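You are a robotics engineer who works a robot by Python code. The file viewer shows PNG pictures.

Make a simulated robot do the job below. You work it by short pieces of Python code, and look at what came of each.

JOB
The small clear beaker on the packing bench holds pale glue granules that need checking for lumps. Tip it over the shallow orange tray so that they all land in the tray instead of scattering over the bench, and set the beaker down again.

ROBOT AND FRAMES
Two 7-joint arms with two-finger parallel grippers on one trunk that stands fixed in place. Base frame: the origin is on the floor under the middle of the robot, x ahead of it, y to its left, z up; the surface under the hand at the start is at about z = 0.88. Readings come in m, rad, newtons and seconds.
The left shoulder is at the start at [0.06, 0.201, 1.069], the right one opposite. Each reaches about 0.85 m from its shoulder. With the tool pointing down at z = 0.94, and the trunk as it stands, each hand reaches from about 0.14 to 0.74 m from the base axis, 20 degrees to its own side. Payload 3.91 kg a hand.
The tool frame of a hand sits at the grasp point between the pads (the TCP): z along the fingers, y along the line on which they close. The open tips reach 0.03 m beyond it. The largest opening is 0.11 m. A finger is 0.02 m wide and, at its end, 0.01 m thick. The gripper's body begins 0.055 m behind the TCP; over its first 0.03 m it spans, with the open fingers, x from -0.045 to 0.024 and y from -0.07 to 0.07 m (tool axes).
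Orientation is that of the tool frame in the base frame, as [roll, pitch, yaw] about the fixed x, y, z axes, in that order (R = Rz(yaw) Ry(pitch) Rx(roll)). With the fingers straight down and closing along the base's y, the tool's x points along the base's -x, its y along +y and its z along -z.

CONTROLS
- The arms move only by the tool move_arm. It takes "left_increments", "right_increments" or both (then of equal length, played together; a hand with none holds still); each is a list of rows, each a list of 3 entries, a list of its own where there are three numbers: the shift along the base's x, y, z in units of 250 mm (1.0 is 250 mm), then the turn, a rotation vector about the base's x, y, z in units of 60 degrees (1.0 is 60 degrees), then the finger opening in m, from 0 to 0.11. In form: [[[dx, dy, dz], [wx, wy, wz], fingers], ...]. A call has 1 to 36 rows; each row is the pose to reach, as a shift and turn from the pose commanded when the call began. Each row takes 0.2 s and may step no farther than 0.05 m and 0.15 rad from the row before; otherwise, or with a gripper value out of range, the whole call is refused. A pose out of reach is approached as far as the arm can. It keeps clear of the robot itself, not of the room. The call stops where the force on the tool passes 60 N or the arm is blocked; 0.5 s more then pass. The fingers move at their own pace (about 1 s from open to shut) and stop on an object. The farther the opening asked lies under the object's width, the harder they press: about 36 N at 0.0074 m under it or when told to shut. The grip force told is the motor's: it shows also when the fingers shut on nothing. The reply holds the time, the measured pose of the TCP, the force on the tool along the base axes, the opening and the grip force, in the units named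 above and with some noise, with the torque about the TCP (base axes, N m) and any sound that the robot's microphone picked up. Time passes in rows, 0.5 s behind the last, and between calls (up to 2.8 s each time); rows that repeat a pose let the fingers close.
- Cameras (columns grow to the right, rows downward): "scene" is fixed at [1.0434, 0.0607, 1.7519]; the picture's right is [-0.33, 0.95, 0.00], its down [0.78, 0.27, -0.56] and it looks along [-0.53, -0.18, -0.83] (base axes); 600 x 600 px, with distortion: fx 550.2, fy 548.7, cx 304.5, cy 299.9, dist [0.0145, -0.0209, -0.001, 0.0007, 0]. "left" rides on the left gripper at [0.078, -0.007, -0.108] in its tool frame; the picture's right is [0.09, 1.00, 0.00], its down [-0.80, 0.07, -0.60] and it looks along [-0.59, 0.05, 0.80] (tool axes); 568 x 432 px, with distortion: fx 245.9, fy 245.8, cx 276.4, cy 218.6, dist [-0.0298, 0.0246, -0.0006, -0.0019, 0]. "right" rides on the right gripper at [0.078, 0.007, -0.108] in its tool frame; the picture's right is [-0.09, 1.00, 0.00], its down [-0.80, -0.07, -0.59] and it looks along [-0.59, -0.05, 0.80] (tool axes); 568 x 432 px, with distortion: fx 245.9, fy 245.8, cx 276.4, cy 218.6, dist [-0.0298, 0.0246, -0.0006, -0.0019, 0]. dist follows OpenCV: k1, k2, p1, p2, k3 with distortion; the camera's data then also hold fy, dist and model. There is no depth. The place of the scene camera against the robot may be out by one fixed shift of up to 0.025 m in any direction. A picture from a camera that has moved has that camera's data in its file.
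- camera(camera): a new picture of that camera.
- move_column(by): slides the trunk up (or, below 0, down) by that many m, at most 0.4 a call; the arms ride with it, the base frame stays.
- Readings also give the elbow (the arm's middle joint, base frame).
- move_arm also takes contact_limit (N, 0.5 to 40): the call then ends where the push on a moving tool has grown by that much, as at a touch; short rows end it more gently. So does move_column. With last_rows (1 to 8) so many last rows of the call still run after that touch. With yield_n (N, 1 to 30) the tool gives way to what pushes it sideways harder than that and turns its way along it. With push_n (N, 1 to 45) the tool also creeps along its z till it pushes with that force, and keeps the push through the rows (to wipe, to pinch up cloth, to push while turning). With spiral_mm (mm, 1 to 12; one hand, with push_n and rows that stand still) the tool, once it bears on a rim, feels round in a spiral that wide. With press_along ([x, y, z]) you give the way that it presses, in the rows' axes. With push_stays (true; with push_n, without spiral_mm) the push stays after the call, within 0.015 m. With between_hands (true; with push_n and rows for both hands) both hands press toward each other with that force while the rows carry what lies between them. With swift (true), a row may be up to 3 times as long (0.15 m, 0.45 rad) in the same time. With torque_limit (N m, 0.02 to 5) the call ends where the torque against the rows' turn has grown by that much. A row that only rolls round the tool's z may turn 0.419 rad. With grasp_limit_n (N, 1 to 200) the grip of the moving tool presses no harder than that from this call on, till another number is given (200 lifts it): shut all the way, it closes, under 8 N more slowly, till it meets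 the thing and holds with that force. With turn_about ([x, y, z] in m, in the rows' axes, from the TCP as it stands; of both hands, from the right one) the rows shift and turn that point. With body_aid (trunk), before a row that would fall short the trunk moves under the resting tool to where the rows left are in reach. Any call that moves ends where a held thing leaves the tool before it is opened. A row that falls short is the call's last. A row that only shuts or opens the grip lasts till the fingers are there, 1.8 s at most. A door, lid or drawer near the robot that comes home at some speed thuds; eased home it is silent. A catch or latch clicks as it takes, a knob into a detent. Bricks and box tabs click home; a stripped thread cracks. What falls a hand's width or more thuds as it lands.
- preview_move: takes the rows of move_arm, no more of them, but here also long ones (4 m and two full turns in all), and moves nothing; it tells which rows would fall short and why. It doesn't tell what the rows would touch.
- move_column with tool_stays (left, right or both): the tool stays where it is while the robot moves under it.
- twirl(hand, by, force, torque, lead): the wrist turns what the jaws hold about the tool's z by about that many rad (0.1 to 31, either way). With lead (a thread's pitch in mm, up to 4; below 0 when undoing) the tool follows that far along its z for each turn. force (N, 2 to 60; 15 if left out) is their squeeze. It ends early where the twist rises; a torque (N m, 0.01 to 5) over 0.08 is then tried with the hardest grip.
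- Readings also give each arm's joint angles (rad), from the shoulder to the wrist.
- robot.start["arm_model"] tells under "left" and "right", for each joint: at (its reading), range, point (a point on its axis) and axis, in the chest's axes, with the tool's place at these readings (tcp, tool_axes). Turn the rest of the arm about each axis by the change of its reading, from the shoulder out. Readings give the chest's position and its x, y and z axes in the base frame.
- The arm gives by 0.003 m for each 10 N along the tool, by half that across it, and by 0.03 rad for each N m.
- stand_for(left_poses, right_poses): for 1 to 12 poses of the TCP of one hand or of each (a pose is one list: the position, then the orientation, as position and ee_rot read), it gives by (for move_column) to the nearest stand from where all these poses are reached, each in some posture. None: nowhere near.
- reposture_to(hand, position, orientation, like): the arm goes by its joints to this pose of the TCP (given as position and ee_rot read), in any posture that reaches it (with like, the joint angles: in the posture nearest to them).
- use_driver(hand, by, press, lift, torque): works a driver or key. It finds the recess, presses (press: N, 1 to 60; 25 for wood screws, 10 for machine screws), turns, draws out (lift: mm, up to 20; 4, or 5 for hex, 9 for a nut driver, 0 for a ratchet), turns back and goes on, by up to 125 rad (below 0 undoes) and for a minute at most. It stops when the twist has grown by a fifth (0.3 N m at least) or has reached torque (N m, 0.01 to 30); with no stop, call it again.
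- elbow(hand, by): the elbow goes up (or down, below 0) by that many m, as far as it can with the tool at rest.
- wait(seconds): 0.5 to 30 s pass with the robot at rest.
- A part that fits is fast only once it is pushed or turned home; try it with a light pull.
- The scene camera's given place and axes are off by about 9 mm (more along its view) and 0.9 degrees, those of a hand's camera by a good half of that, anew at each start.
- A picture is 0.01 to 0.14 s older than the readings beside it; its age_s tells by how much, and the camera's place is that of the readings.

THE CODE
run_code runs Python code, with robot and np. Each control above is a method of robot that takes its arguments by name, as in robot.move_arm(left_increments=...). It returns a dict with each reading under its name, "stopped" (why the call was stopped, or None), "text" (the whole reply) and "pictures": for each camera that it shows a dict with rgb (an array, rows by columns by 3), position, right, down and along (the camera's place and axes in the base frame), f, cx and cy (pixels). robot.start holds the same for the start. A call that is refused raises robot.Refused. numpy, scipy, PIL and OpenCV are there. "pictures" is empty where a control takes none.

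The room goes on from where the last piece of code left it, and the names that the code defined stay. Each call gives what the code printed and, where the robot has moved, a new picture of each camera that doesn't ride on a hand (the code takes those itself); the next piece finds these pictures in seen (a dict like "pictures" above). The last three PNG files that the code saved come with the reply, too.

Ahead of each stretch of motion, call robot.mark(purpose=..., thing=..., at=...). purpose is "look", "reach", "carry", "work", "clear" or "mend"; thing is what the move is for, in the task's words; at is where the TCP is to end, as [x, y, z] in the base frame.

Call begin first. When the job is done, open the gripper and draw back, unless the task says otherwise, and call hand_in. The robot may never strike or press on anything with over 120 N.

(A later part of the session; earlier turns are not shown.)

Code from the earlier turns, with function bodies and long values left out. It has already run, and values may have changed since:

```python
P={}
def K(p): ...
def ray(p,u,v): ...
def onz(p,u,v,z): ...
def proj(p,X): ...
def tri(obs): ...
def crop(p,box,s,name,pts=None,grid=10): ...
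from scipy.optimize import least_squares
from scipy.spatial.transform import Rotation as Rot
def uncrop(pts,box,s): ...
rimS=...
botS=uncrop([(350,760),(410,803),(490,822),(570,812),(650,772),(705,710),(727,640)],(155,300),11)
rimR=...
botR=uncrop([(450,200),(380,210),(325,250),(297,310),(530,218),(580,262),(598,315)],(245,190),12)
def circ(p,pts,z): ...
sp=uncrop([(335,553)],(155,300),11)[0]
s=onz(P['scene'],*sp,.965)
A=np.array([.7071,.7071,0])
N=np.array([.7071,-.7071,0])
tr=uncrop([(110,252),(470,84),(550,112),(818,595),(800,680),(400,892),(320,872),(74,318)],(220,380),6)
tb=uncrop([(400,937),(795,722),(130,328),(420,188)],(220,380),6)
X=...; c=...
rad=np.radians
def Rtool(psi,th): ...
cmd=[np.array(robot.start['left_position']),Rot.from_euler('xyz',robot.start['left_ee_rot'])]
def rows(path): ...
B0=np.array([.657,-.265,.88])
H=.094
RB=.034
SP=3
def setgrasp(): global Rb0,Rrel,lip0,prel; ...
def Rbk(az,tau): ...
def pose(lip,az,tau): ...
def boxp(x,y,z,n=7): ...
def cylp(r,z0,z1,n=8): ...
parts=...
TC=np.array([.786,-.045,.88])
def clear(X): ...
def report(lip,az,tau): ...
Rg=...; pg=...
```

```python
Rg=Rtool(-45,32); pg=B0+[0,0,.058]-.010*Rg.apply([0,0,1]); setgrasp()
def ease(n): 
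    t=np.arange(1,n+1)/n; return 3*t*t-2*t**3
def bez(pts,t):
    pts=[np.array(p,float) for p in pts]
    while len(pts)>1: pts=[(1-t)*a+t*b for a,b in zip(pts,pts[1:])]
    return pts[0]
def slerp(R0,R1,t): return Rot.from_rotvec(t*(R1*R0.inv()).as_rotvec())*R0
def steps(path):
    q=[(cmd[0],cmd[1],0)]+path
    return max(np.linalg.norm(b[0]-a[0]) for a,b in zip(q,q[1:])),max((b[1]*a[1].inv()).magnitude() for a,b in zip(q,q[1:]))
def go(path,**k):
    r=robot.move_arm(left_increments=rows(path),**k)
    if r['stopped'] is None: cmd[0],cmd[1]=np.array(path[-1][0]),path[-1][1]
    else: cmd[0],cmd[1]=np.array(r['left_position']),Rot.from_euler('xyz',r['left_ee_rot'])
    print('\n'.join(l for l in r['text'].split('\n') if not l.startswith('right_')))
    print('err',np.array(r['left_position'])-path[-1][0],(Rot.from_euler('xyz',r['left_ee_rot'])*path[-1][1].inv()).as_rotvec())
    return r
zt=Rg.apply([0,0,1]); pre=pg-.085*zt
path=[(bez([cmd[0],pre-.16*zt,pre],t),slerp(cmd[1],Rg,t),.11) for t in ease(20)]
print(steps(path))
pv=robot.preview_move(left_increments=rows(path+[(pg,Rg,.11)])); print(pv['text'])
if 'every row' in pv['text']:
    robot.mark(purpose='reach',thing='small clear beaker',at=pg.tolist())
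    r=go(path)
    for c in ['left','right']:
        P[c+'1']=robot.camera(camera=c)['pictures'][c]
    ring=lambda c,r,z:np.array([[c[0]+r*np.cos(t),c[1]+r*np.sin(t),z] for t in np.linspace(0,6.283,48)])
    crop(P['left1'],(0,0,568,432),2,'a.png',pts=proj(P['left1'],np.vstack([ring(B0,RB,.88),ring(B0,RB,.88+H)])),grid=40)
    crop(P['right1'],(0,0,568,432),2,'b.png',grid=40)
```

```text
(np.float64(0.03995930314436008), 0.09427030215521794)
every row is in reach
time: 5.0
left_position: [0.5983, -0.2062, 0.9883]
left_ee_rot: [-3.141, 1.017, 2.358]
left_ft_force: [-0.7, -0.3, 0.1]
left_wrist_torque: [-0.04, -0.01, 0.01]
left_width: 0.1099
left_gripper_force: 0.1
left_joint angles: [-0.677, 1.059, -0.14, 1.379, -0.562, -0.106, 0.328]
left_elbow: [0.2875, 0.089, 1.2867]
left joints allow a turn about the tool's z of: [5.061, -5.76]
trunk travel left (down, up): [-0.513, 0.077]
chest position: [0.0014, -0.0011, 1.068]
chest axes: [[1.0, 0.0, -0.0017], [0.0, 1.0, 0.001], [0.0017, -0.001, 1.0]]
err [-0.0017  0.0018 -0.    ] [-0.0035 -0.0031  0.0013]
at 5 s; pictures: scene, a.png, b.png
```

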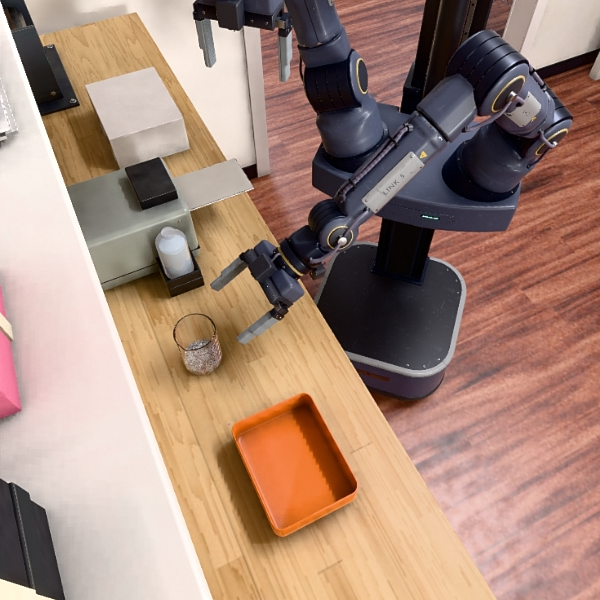

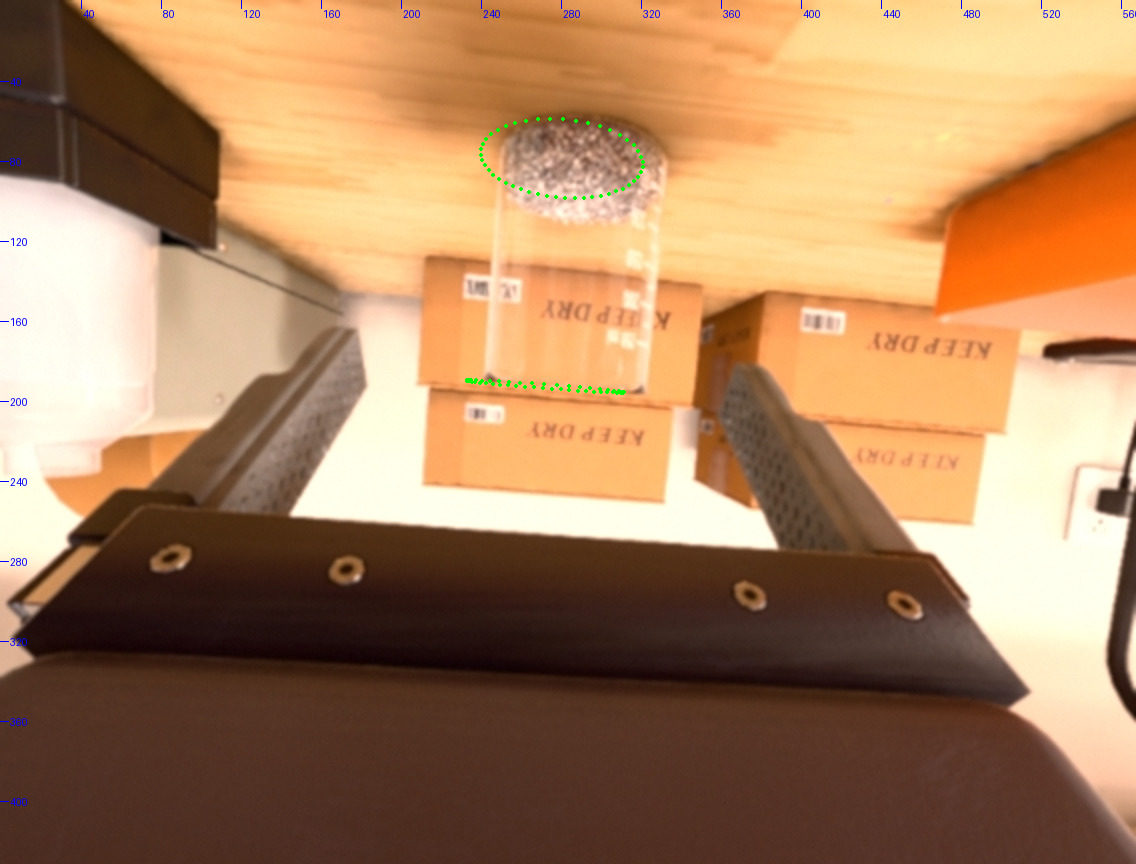

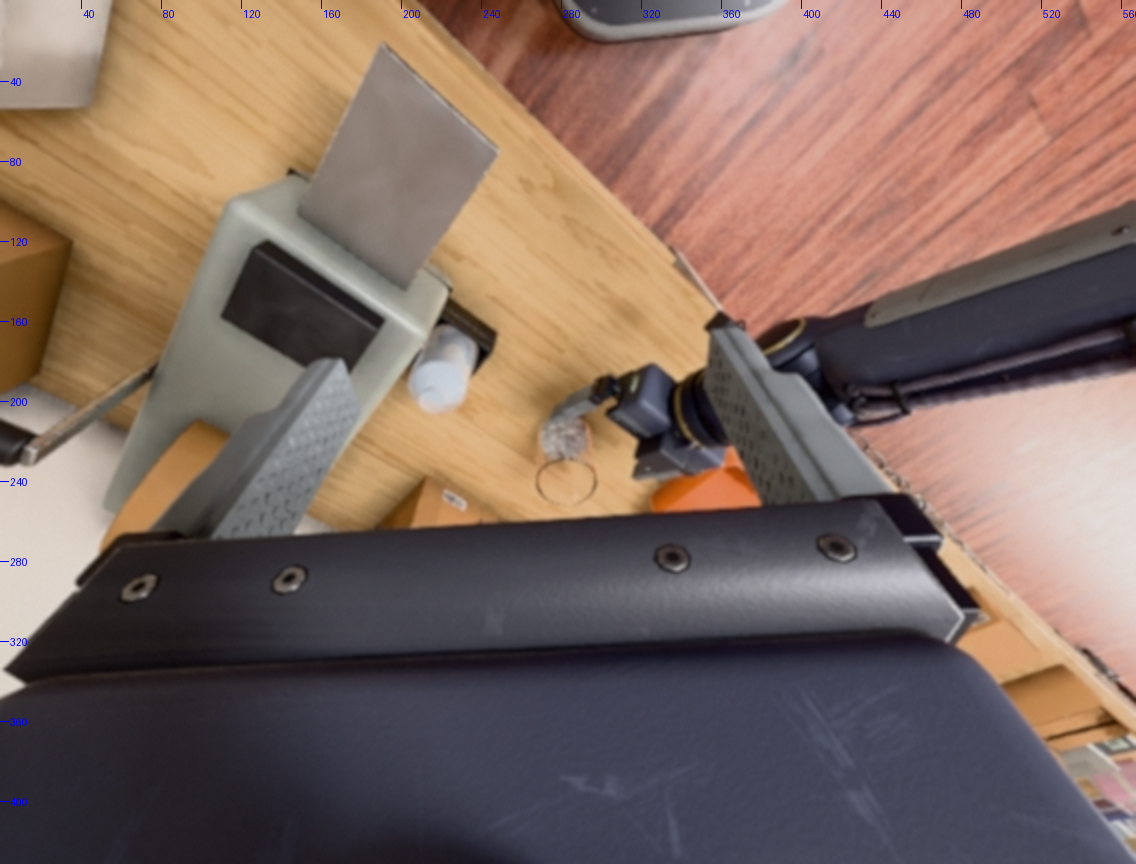

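```python
pm=np.array(r['left_position']);Rm=Rot.from_euler('xyz',r['left_ee_rot'])
tips=np.array([[x,y,z] for x in(-.007,.007) for y in(-.055,.055) for z in (.03,)])
print(proj(P['left1'],pm+Rm.apply(tips)))
crop(P['left1'],(150,40,410,240),4,'a.png',pts=proj(P['left1'],pm+Rm.apply(tips)),grid=20)
tips2=np.array([[x,y,z] for x in(-.007,.007) for y in(-.055,.055,-.065,.065) for z in (.03,)])
P['scene1']=seen['scene']
crop(P['scene1'],(160,220,340,390),6,'b.png',pts=proj(P['scene1'],pm+Rm.apply(tips2)))
crop(P['left1'],(440,40,568,200),6,'c.png')
print(P['left1']['position'])
```

```text
[[189.7944 191.6671]
 [356.4848 204.0527]
 [187.0487 171.8589]
 [362.5604 185.6606]]
[ 0.5    -0.1171  0.9792]
at 5 s; pictures: a.png, b.png, c.png
```

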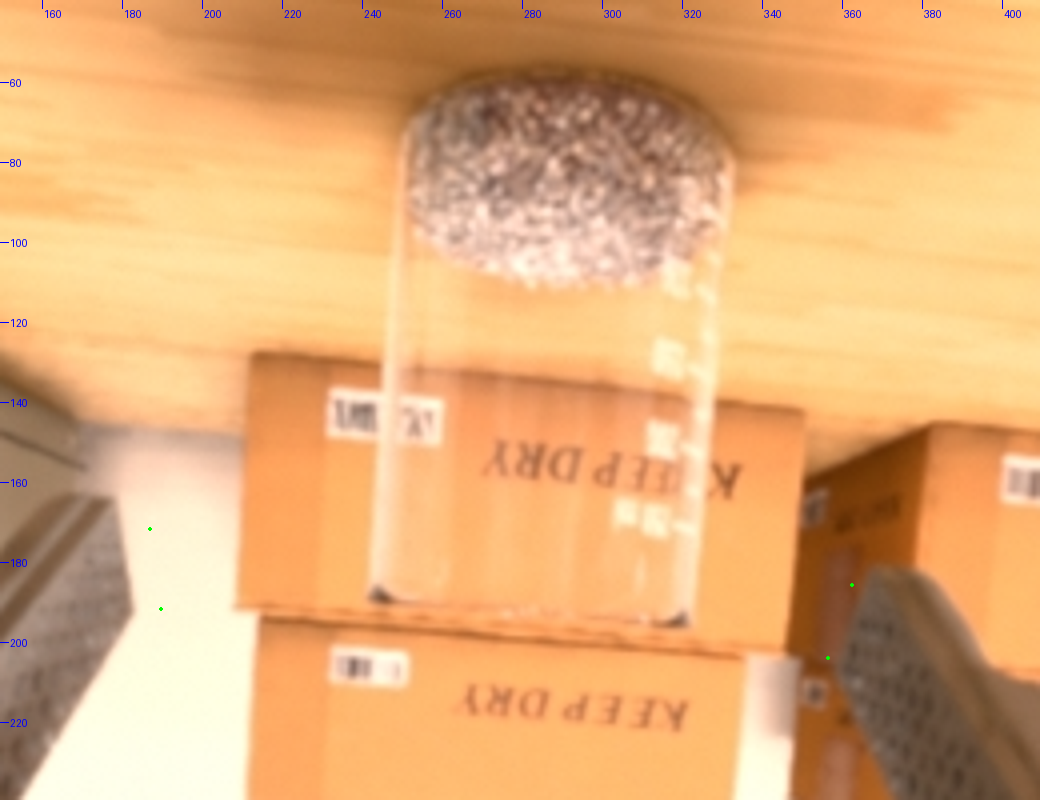

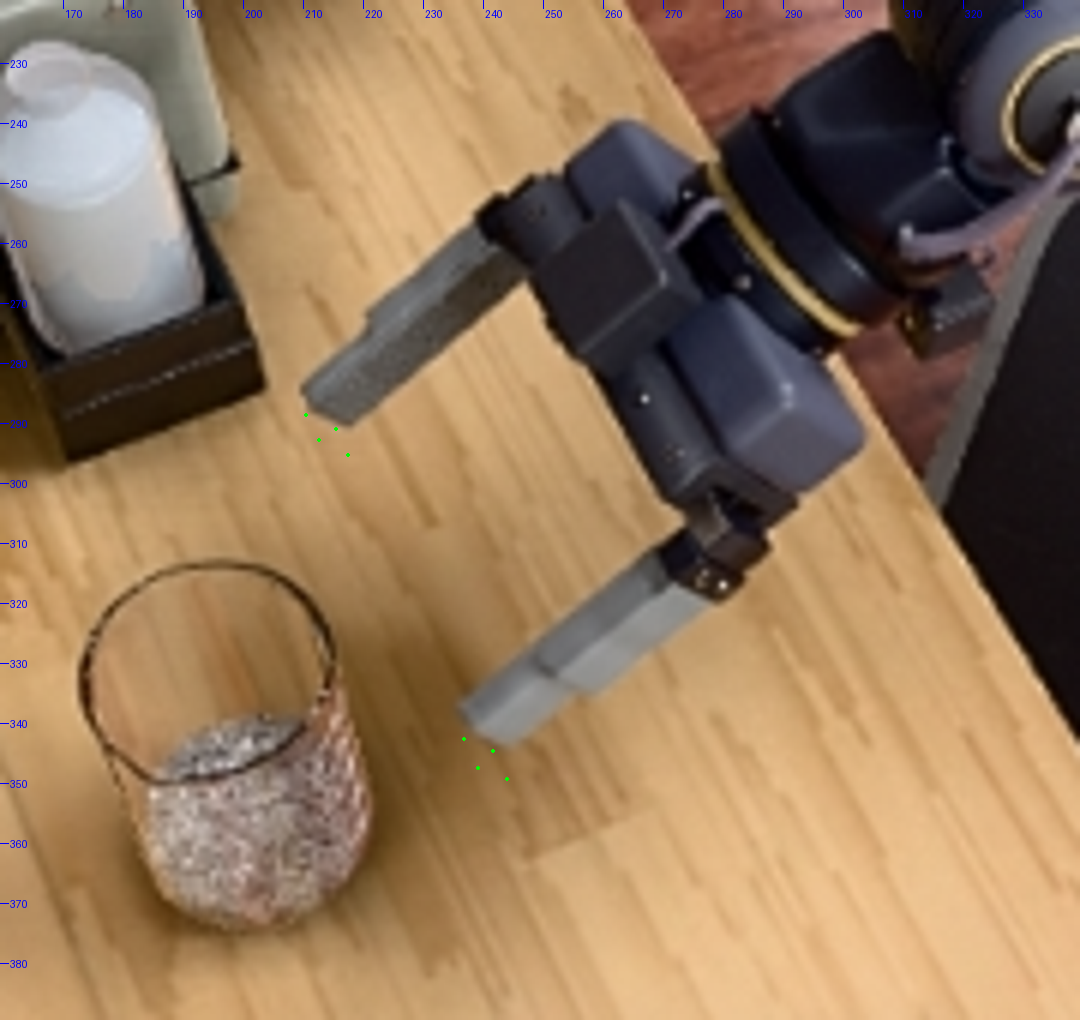

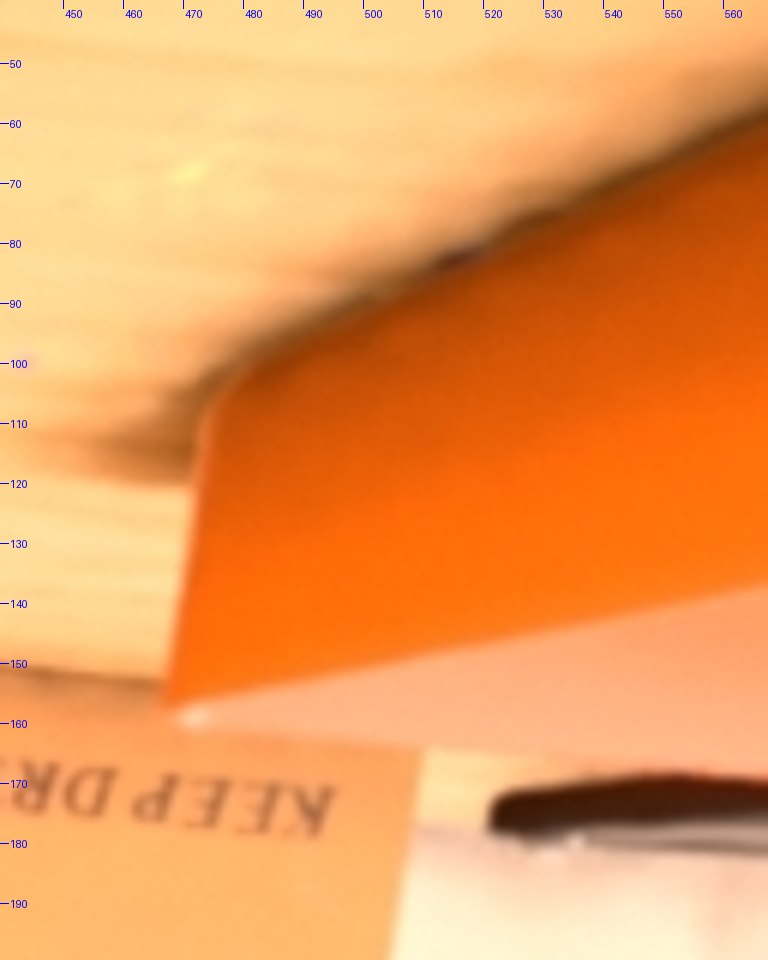

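```python
p=P['left1']
Xb=np.array([onz(p,u,v,.881) for u,v in [(482,99),(567,59)]]); print('tray foot a',Xb@A,'n',Xb@N)
for u,v in [(470,156.8),(567,137)]:
    o,d=ray(p,u,v); X=o+d*((Xb@A).mean()-o@A)/(d@A); print('tray rim',X,X@N)
B0=np.array([.666,-.2616,.88]); pg=B0+[0,0,.058]-.010*zt; setgrasp()
path=[(bez([cmd[0],pg-.06*zt,pg],t),Rg,.11) for t in ease(7)]
robot.mark(purpose='reach',thing='small clear beaker',at=pg.tolist())
r=go(path+[(pg,Rg,0.0)],grasp_limit_n=20)
P['left2']=robot.camera(camera='left')['pictures']['left']
crop(P['left2'],(0,0,568,432),2,'a.png',grid=40)
P['scene2']=robot.camera(camera='scene')['pictures']['scene']
crop(P['scene2'],(140,250,320,420),6,'b.png')
```

```text
tray foot a [0.4502 0.45  ] n [0.6439 0.5889]
tray rim [ 0.7764 -0.1398  0.9289] 0.647790079406991
tray rim [ 0.7288 -0.0922  0.9292] 0.5805316226860762
time: 9.4
left_position: [0.6585, -0.2534, 0.9422]
left_ee_rot: [-3.136, 1.011, 2.362]
left_ft_force: [1.2, -0.9, 0.0]
left_wrist_torque: [-0.07, 0.02, 0.03]
left_width: 0.0688
left_gripper_force: 18.0
left_joint angles: [-0.539, 1.34, 0.075, 0.953, -0.651, 0.07, 0.244]
left_elbow: [0.3442, 0.0664, 1.2003]
left joints allow a turn about the tool's z of: [3.665, -4.363]
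trunk travel left (down, up): [-0.513, 0.077]
chest position: [0.0017, -0.0013, 1.068]
chest axes: [[1.0, 0.0, -0.002], [0.0, 1.0, 0.0012], [0.002, -0.0012, 1.0]]
err [-0.0015  0.0022 -0.0011] [-0.0012  0.003   0.0011]
at 9 s; pictures: scene, a.png, b.png
```

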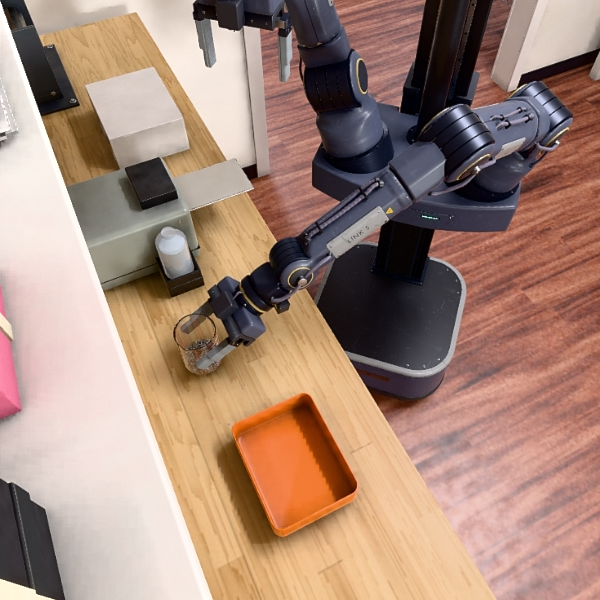

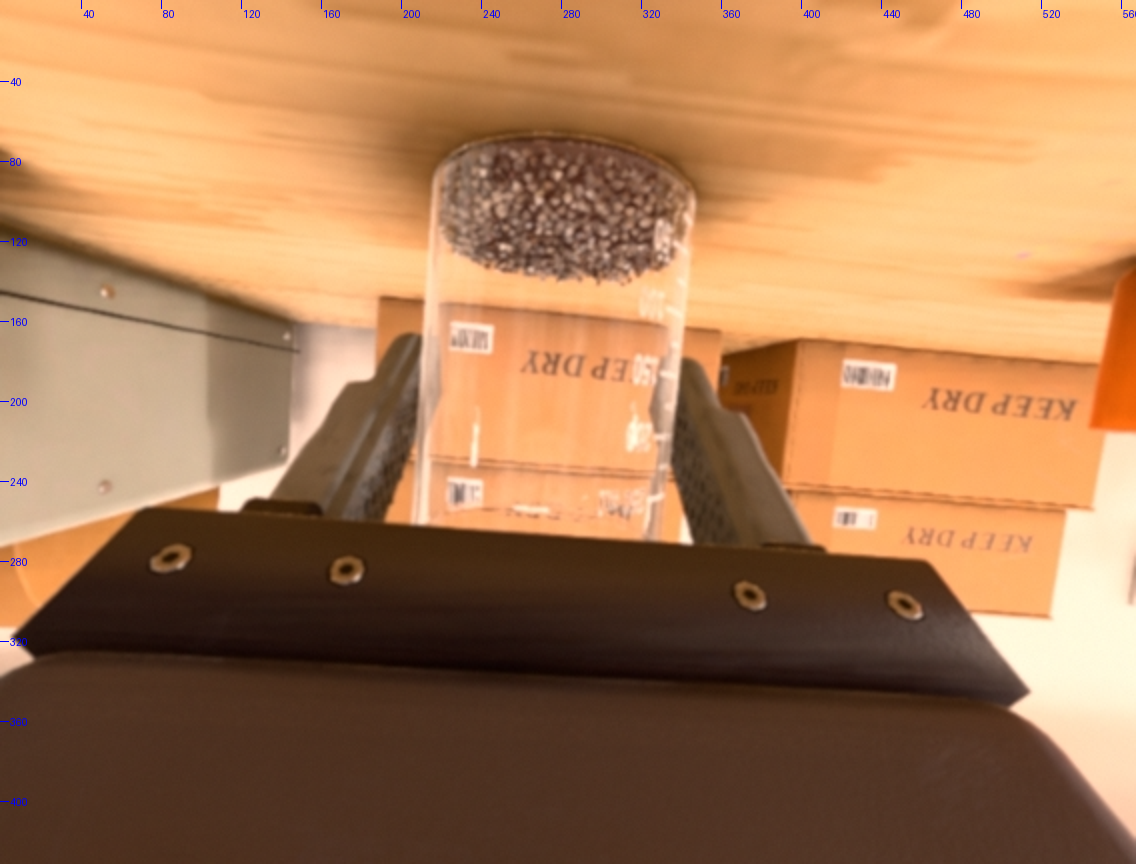

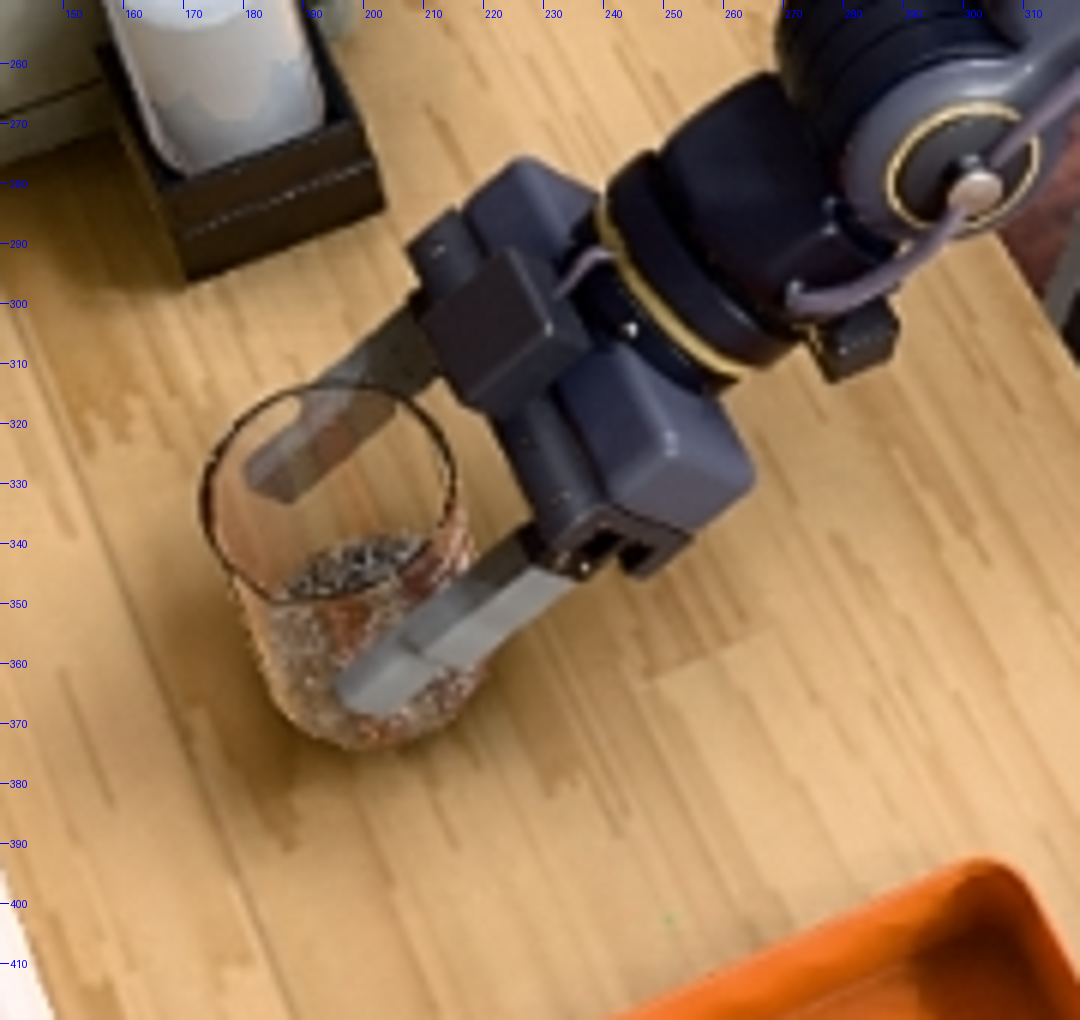

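```python
from scipy.interpolate import PchipInterpolator as PI
TC=.535*A+.592*N+[0,0,.88]; RB=.035
parts=dict(fing=np.vstack([boxp((-.01,.01),(s*.034,s*.052),(-.055,.008)) for s in(-1,1)]+[boxp((-.01,.01),(s*.034,s*.045),(0,.03)) for s in(-1,1)]),body=boxp((-.025,.025),(-.07,.07),(-.118,-.055)),back=np.vstack([cylp(.042,-.17,-.118,8),cylp(.06,-.26,-.17,8)]),cam=boxp((.06,.11),(-.045,.045),(-.14,-.1)))
def clear(X):
    q=X-TC; a=np.abs(q@A)-.089; n=np.abs(q@N)-.069
    d=np.where((a<0)&(n<0),-np.maximum(a,n),np.hypot(np.maximum(a,0),np.maximum(n,0)))
    return min(np.hypot(d,np.maximum(q[:,2]-.049,0)).min(),q[:,2].min())
L=.507*A+.600*N+[0,0,.88]
fz=PI([60,75,90,105,120,135],[.105,.085,.069,.062,.062,.068]); faz=PI([60,90,135],[72,80,82])
def pourpose(t): return pose(L+[0,0,float(fz(t))],float(faz(t)),t)
for t in range(60,136,5): report(L+[0,0,float(fz(t))],float(faz(t)),t)
p60,R60=pourpose(60)
def sm(t): t=np.clip(t,0,1); return 3*t*t-2*t**3
def carry(t): return bez([pg,pg+[0,0,.085],p60+[-.03,-.04,.02],p60],t),slerp(Rg,R60,np.clip((t-.12)/.88,0,1)**1.3)
bk_tool=Rg.inv().apply(B0+cylp(RB,0,H,20)-pg)
cpath=[(*carry(t),0.0) for t in ease(18)]
for p,R,_ in cpath:
    u=(R*Rg.inv()).apply([0,0,1])
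    print(p,'tilt %.0f'%np.degrees(np.arccos(min(1,u[2]))),'wr %.3f'%np.linalg.norm(p-.205*R.apply([0,0,1])-[.061,.201,1.069]),{k:round(float(clear(p+R.apply(v))),3) for k,v in {**parts,'bk':bk_tool}.items()})
print(steps(cpath))
print(robot.preview_move(left_increments=rows(cpath+[(*pourpose(t),0.) for t in range(65,136,5)]))['text'])
```

```text
60 72 [ 0.7618 -0.1099  1.0075] toolaz -34 el -49 wr 0.642 {'fing': 0.028, 'body': 0.073, 'back': 0.141, 'cam': 0.131} bk 0.016
65 74 [ 0.7638 -0.1084  1.0045] toolaz -37 el -48 wr 0.640 {'fing': 0.024, 'body': 0.069, 'back': 0.135, 'cam': 0.129} bk 0.017
70 75 [ 0.7657 -0.1066  1.0017] toolaz -40 el -46 wr 0.638 {'fing': 0.021, 'body': 0.062, 'back': 0.129, 'cam': 0.126} bk 0.018
75 77 [ 0.7674 -0.1043  0.9992] toolaz -43 el -43 wr 0.635 {'fing': 0.019, 'body': 0.055, 'back': 0.122, 'cam': 0.123} bk 0.018
80 78 [ 0.769  -0.1015  0.9966] toolaz -46 el -41 wr 0.632 {'fing': 0.018, 'body': 0.047, 'back': 0.115, 'cam': 0.12} bk 0.020
85 79 [ 0.7702 -0.0984  0.9941] toolaz -48 el -38 wr 0.629 {'fing': 0.017, 'body': 0.04, 'back': 0.108, 'cam': 0.116} bk 0.021
90 80 [ 0.7712 -0.0949  0.9927] toolaz -50 el -35 wr 0.626 {'fing': 0.017, 'body': 0.034, 'back': 0.101, 'cam': 0.113} bk 0.023
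95 80 [ 0.7721 -0.0911  0.9919] toolaz -52 el -31 wr 0.623 {'fing': 0.018, 'body': 0.029, 'back': 0.095, 'cam': 0.111} bk 0.026
100 81 [ 0.7729 -0.0871  0.9914] toolaz -54 el -28 wr 0.622 {'fing': 0.02, 'body': 0.024, 'back': 0.089, 'cam': 0.109} bk 0.030
105 81 [ 0.7737 -0.0829  0.9921] toolaz -55 el -24 wr 0.620 {'fing': 0.023, 'body': 0.021, 'back': 0.083, 'cam': 0.109} bk 0.034
110 81 [ 0.7744 -0.0786  0.9935] toolaz -56 el -21 wr 0.619 {'fing': 0.026, 'body': 0.019, 'back': 0.079, 'cam': 0.109} bk 0.039
115 82 [ 0.7752 -0.0741  0.9946] toolaz -57 el -17 wr 0.618 {'fing': 0.029, 'body': 0.017, 'back': 0.074, 'cam': 0.109} bk 0.043
120 82 [ 0.7758 -0.0696  0.9952] toolaz -58 el -13 wr 0.618 {'fing': 0.032, 'body': 0.015, 'back': 0.069, 'cam': 0.109} bk 0.047
125 82 [ 0.7765 -0.065   0.9963] toolaz -58 el -9 wr 0.618 {'fing': 0.035, 'body': 0.014, 'back': 0.065, 'cam': 0.109} bk 0.051
130 82 [ 0.7772 -0.0604  0.9983] toolaz -59 el -5 wr 0.619 {'fing': 0.037, 'body': 0.014, 'back': 0.061, 'cam': 0.11} bk 0.053
135 82 [ 0.7778 -0.0558  1.0006] toolaz -59 el -2 wr 0.620 {'fing': 0.037, 'body': 0.015, 'back': 0.058, 'cam': 0.112} bk 0.055
[ 0.66   -0.2556  0.9456] tilt 0 wr 0.582 {'fing': 0.041, 'body': 0.073, 'back': 0.092, 'cam': 0.025, 'bk': 0.002}
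[ 0.6603 -0.2552  0.9517] tilt 0 wr 0.581 {'fing': 0.047, 'body': 0.08, 'back': 0.099, 'cam': 0.031, 'bk': 0.008}
[ 0.6611 -0.2539  0.9608] tilt 0 wr 0.581 {'fing': 0.056, 'body': 0.089, 'back': 0.108, 'cam': 0.041, 'bk': 0.018}
[ 0.6632 -0.2509  0.9715] tilt 0 wr 0.581 {'fing': 0.067, 'body': 0.098, 'back': 0.118, 'cam': 0.051, 'bk': 0.028}
[ 0.6669 -0.2455  0.9827] tilt 2 wr 0.582 {'fing': 0.076, 'body': 0.1, 'back': 0.13, 'cam': 0.061, 'bk': 0.038}
[ 0.6725 -0.2373  0.9933] tilt 6 wr 0.583 {'fing': 0.084, 'body': 0.099, 'back': 0.142, 'cam': 0.071, 'bk': 0.047}
[ 0.68   -0.2263  1.0024] tilt 10 wr 0.585 {'fing': 0.09, 'body': 0.097, 'back': 0.153, 'cam': 0.081, 'bk': 0.054}
[ 0.6892 -0.2129  1.0097] tilt 15 wr 0.588 {'fing': 0.082, 'body': 0.094, 'back': 0.153, 'cam': 0.089, 'bk': 0.059}
[ 0.6997 -0.1977  1.0148] tilt 21 wr 0.592 {'fing': 0.07, 'body': 0.09, 'back': 0.151, 'cam': 0.098, 'bk': 0.062}
[ 0.7107 -0.1818  1.0177] tilt 27 wr 0.598 {'fing': 0.059, 'body': 0.085, 'back': 0.149, 'cam': 0.106, 'bk': 0.064}
[ 0.7217 -0.166   1.0186] tilt 33 wr 0.604 {'fing': 0.049, 'body': 0.081, 'back': 0.147, 'cam': 0.115, 'bk': 0.054}
[ 0.732  -0.1512  1.018 ] tilt 39 wr 0.612 {'fing': 0.041, 'body': 0.078, 'back': 0.145, 'cam': 0.125, 'bk': 0.043}
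[ 0.7411 -0.1384  1.0163] tilt 45 wr 0.619 {'fing': 0.036, 'body': 0.076, 'back': 0.144, 'cam': 0.126, 'bk': 0.034}
[ 0.7487 -0.1278  1.014 ] tilt 50 wr 0.626 {'fing': 0.032, 'body': 0.074, 'back': 0.143, 'cam': 0.127, 'bk': 0.027}
[ 0.7545 -0.1198  1.0116] tilt 54 wr 0.633 {'fing': 0.03, 'body': 0.074, 'back': 0.142, 'cam': 0.128, 'bk': 0.022}
[ 0.7586 -0.1142  1.0095] tilt 57 wr 0.637 {'fing': 0.029, 'body': 0.074, 'back': 0.141, 'cam': 0.13, 'bk': 0.018}
[ 0.761 -0.111  1.008] tilt 59 wr 0.641 {'fing': 0.028, 'body': 0.073, 'back': 0.141, 'cam': 0.13, 'bk': 0.016}
[ 0.7618 -0.1099  1.0075] tilt 60 wr 0.642 {'fing': 0.028, 'body': 0.073, 'back': 0.141, 'cam': 0.131, 'bk': 0.016}
(np.float64(0.019633028683493075), 0.15690174403336005)
every row is in reach
at 9 s; pictures: scene
```

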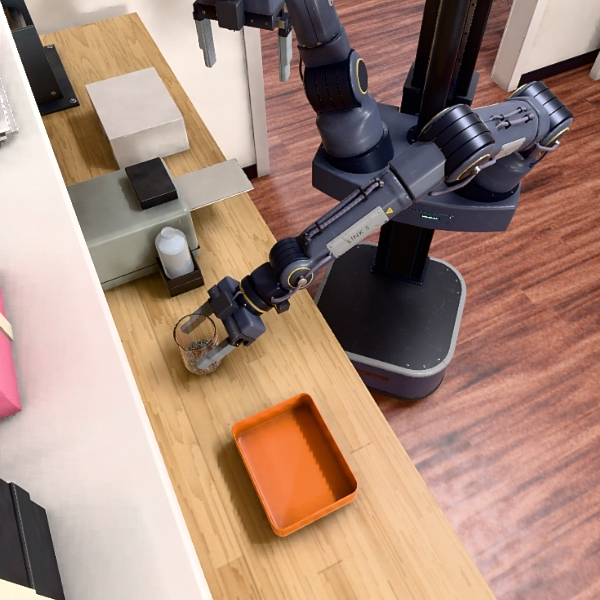

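```python
L=.505*A+.597*N+[0,0,.88]; faz=PI([60,90,135],[65,77,82])
p60,R60=pourpose(60)
for t in range(60,136,15): report(L+[0,0,float(fz(t))],float(faz(t)),t)
cpath=[(*carry(t),0.0) for t in ease(21)]
print(steps(cpath),min(clear(p+R.apply(bk_tool)) for p,R,_ in cpath[5:]))
pv=robot.preview_move(left_increments=rows(cpath+[(*pourpose(t),0.) for t in range(65,136,5)]))['text']; print(pv)
def look():
    P['l']=robot.camera(camera='left')['pictures']['left']; crop(P['l'],(0,0,568,432),2,'a.png',grid=40)
    P['s']=robot.camera(camera='scene')['pictures']['scene']; crop(P['s'],(195,370,385,550),6,'b.png')
if 'every row' in pv:
    robot.mark(purpose='carry',thing='small clear beaker',at=p60.tolist())
    r=go(cpath); look()
```

```text
60 65 [ 0.753  -0.1063  1.0075] toolaz -41 el -49 wr 0.637 {'fing': 0.027, 'body': 0.073, 'back': 0.142, 'cam': 0.129} bk 0.019
75 72 [ 0.7607 -0.1021  0.9992] toolaz -48 el -43 wr 0.634 {'fing': 0.019, 'body': 0.055, 'back': 0.124, 'cam': 0.122} bk 0.020
90 77 [ 0.7662 -0.0935  0.9927] toolaz -53 el -35 wr 0.626 {'fing': 0.016, 'body': 0.034, 'back': 0.102, 'cam': 0.113} bk 0.023
105 80 [ 0.7697 -0.0819  0.9921] toolaz -57 el -24 wr 0.619 {'fing': 0.021, 'body': 0.022, 'back': 0.085, 'cam': 0.109} bk 0.033
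120 81 [ 0.7723 -0.0688  0.9952] toolaz -58 el -13 wr 0.615 {'fing': 0.031, 'body': 0.016, 'back': 0.071, 'cam': 0.11} bk 0.046
135 82 [ 0.7743 -0.0551  1.0006] toolaz -59 el -2 wr 0.616 {'fing': 0.037, 'body': 0.015, 'back': 0.06, 'cam': 0.113} bk 0.052
(np.float64(0.016643776515830752), 0.12747116641485642) 0.019420481699415234
every row is in reach
time: 14.1
left_position: [0.7517, -0.1049, 1.0073]
left_ee_rot: [-2.442, 0.121, -2.415]
left_ft_force: [0.7, -0.2, -2.7]
left_wrist_torque: [0.05, -0.03, 0.01]
left_width: 0.0688
left_gripper_force: 17.7
left_joint angles: [-0.374, 1.332, 0.065, 0.449, -0.161, 0.826, 1.033]
left_elbow: [0.3639, 0.1181, 1.1874]
left joints allow a turn about the tool's z of: [4.189, -2.094]
trunk travel left (down, up): [-0.513, 0.077]
chest position: [0.0029, -0.0008, 1.0682]
chest axes: [[1.0, 0.0, -0.0023], [0.0, 1.0, 0.0009], [0.0023, -0.0009, 1.0]]
err [-0.0013  0.0014 -0.0002] [0.0065 0.0007 0.0005]
at 15 s; pictures: scene, a.png, b.png
```

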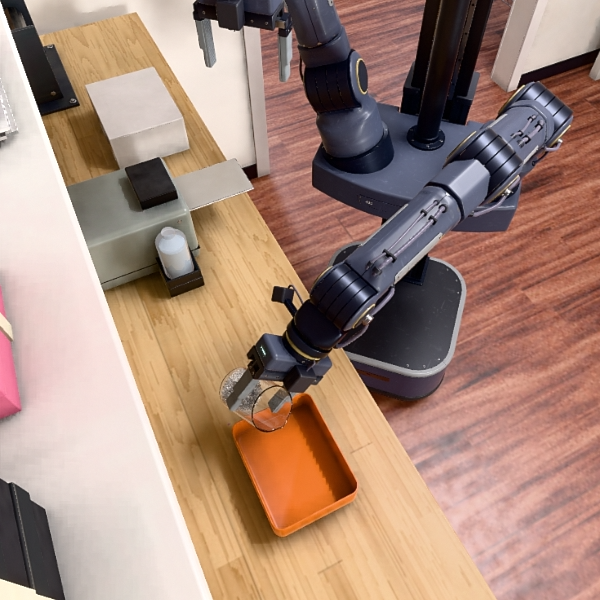

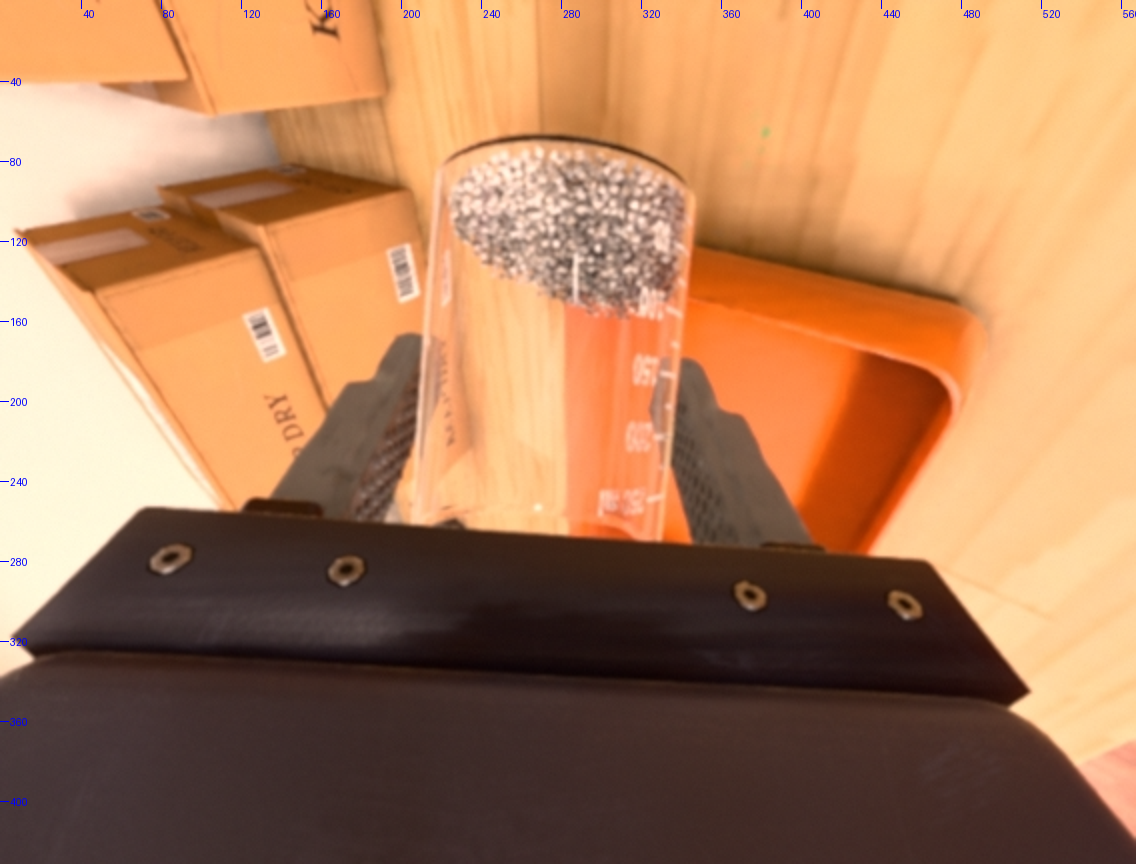

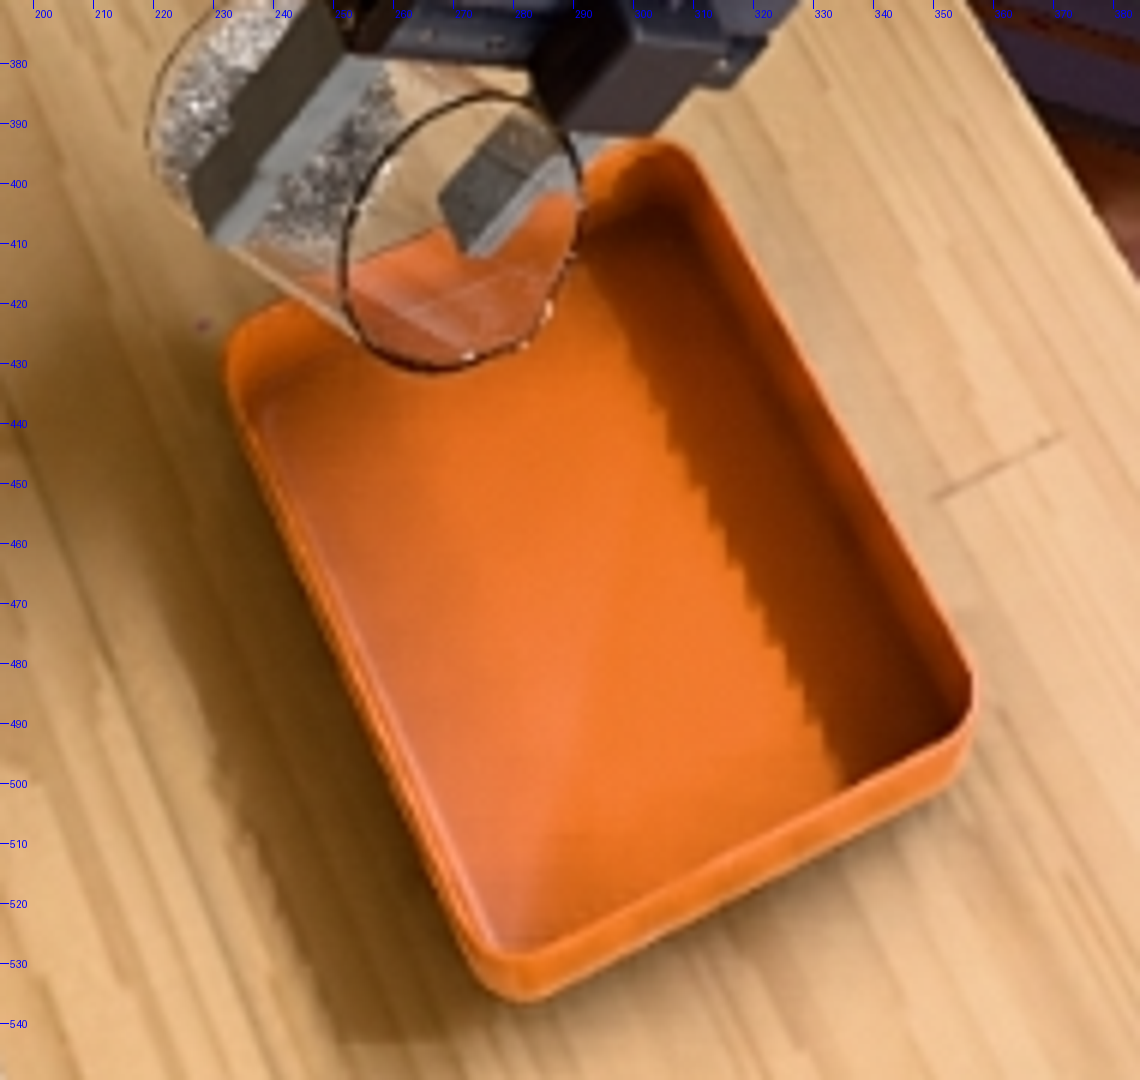

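```python
uv=proj(P['s'],L+[0,0,.105]-np.array([.0085,.003,0]))[0]; print('lip predicted',uv,'seen (284.5,425)')
if np.linalg.norm(uv-[284.5,425])<6:
    ts=PI([0,2,11,32,34],[60,63,89,114,115])(np.arange(1,35))
    path=[(*pourpose(t),0.) for t in ts]; print(steps(path))
    robot.mark(purpose='work',thing='glue granules into the shallow orange tray',at=path[-1][0].tolist())
    r=go(path); look()
```

```text
lip predicted [281.8664 427.1253] seen (284.5,425)
(np.float64(0.002843079096898456), 0.06454277817244478)
time: 22.3
left_position: [0.7705, -0.0701, 0.9951]
left_ee_rot: [-1.982, -0.75, -2.293]
left_ft_force: [0.5, 0.4, -0.6]
left_wrist_torque: [0.02, -0.02, 0.03]
left_width: 0.0687
left_gripper_force: 17.2
left_joint angles: [0.038, 1.389, 0.654, 0.674, 0.316, 0.531, 0.885]
left_elbow: [0.39, 0.2332, 1.1228]
left joints allow a turn about the tool's z of: [4.363, -2.269]
trunk travel left (down, up): [-0.513, 0.077]
chest position: [0.003, -0.0004, 1.0682]
chest axes: [[1.0, 0.0, -0.0023], [0.0, 1.0, 0.0005], [0.0023, -0.0005, 1.0]]
err [-0.001   0.0032  0.0005] [0.0001 0.004  0.0022]
at 24 s; pictures: scene, a.png, b.png
```

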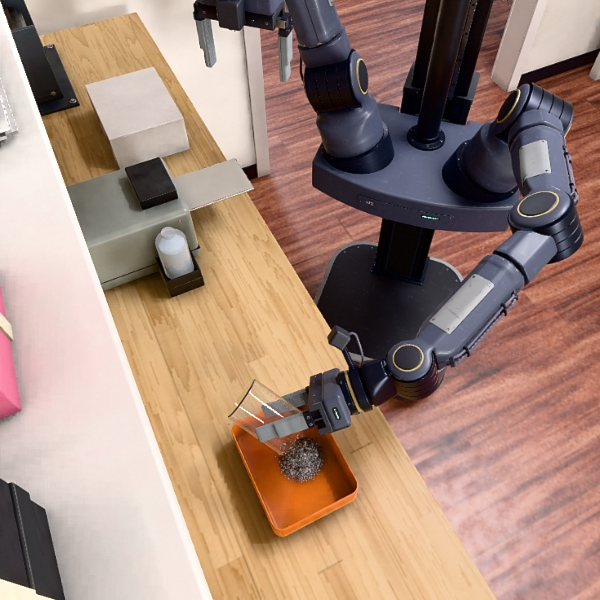

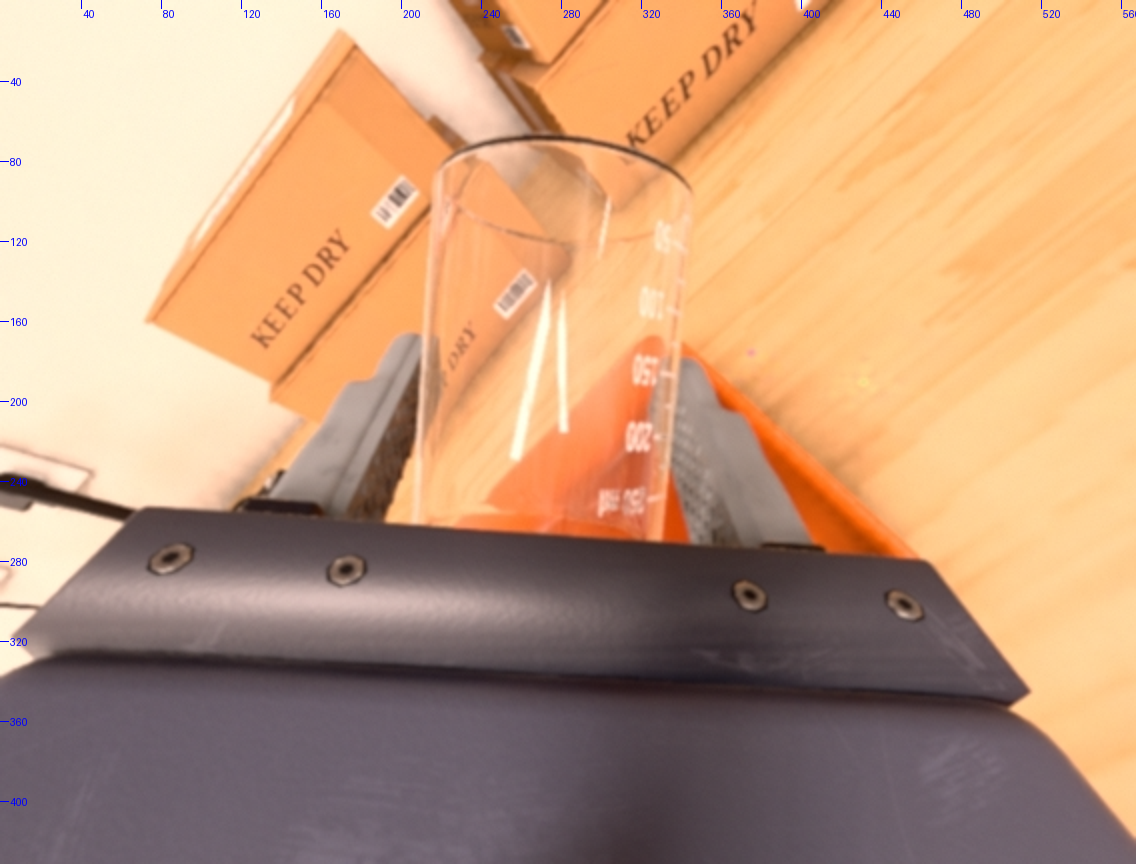

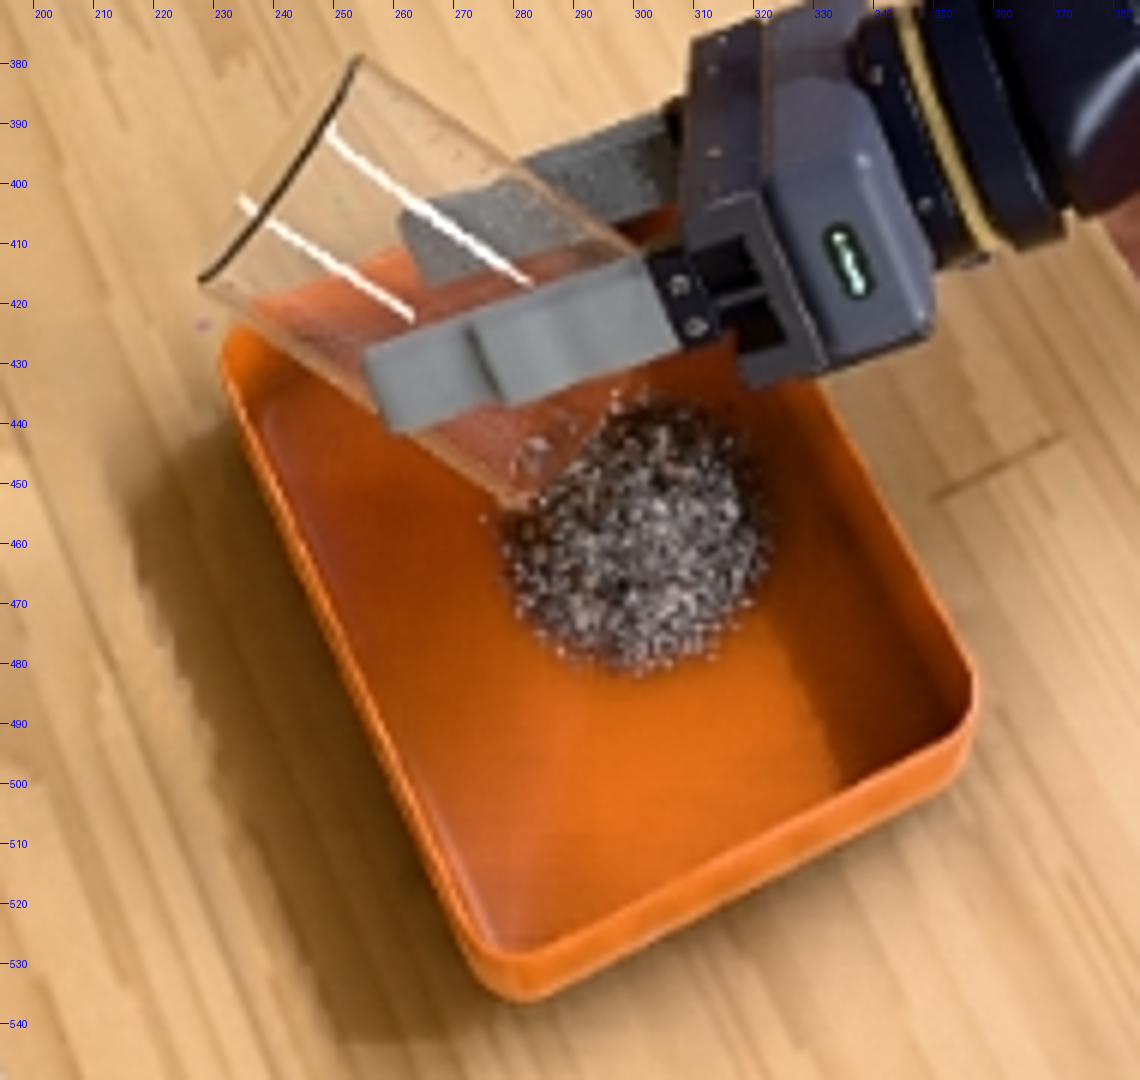

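```python
def avg(c,n=6):
    ps=[robot.camera(camera=c)['pictures'][c] for _ in range(n)]
    q=dict(ps[-1]); q['rgb']=np.mean([p['rgb'] for p in ps],0).astype(np.uint8); return q
P['s115']=avg('scene'); crop(P['s115'],(240,400,335,490),11,'a.png',pts=proj(P['s115'],L+[0,0,.062]-np.array([.0085,.003,0])))
crop(avg('left',3),(180,50,380,290),4,'b.png',grid=20)
```

```text
at 24 s; pictures: a.png, b.png
```

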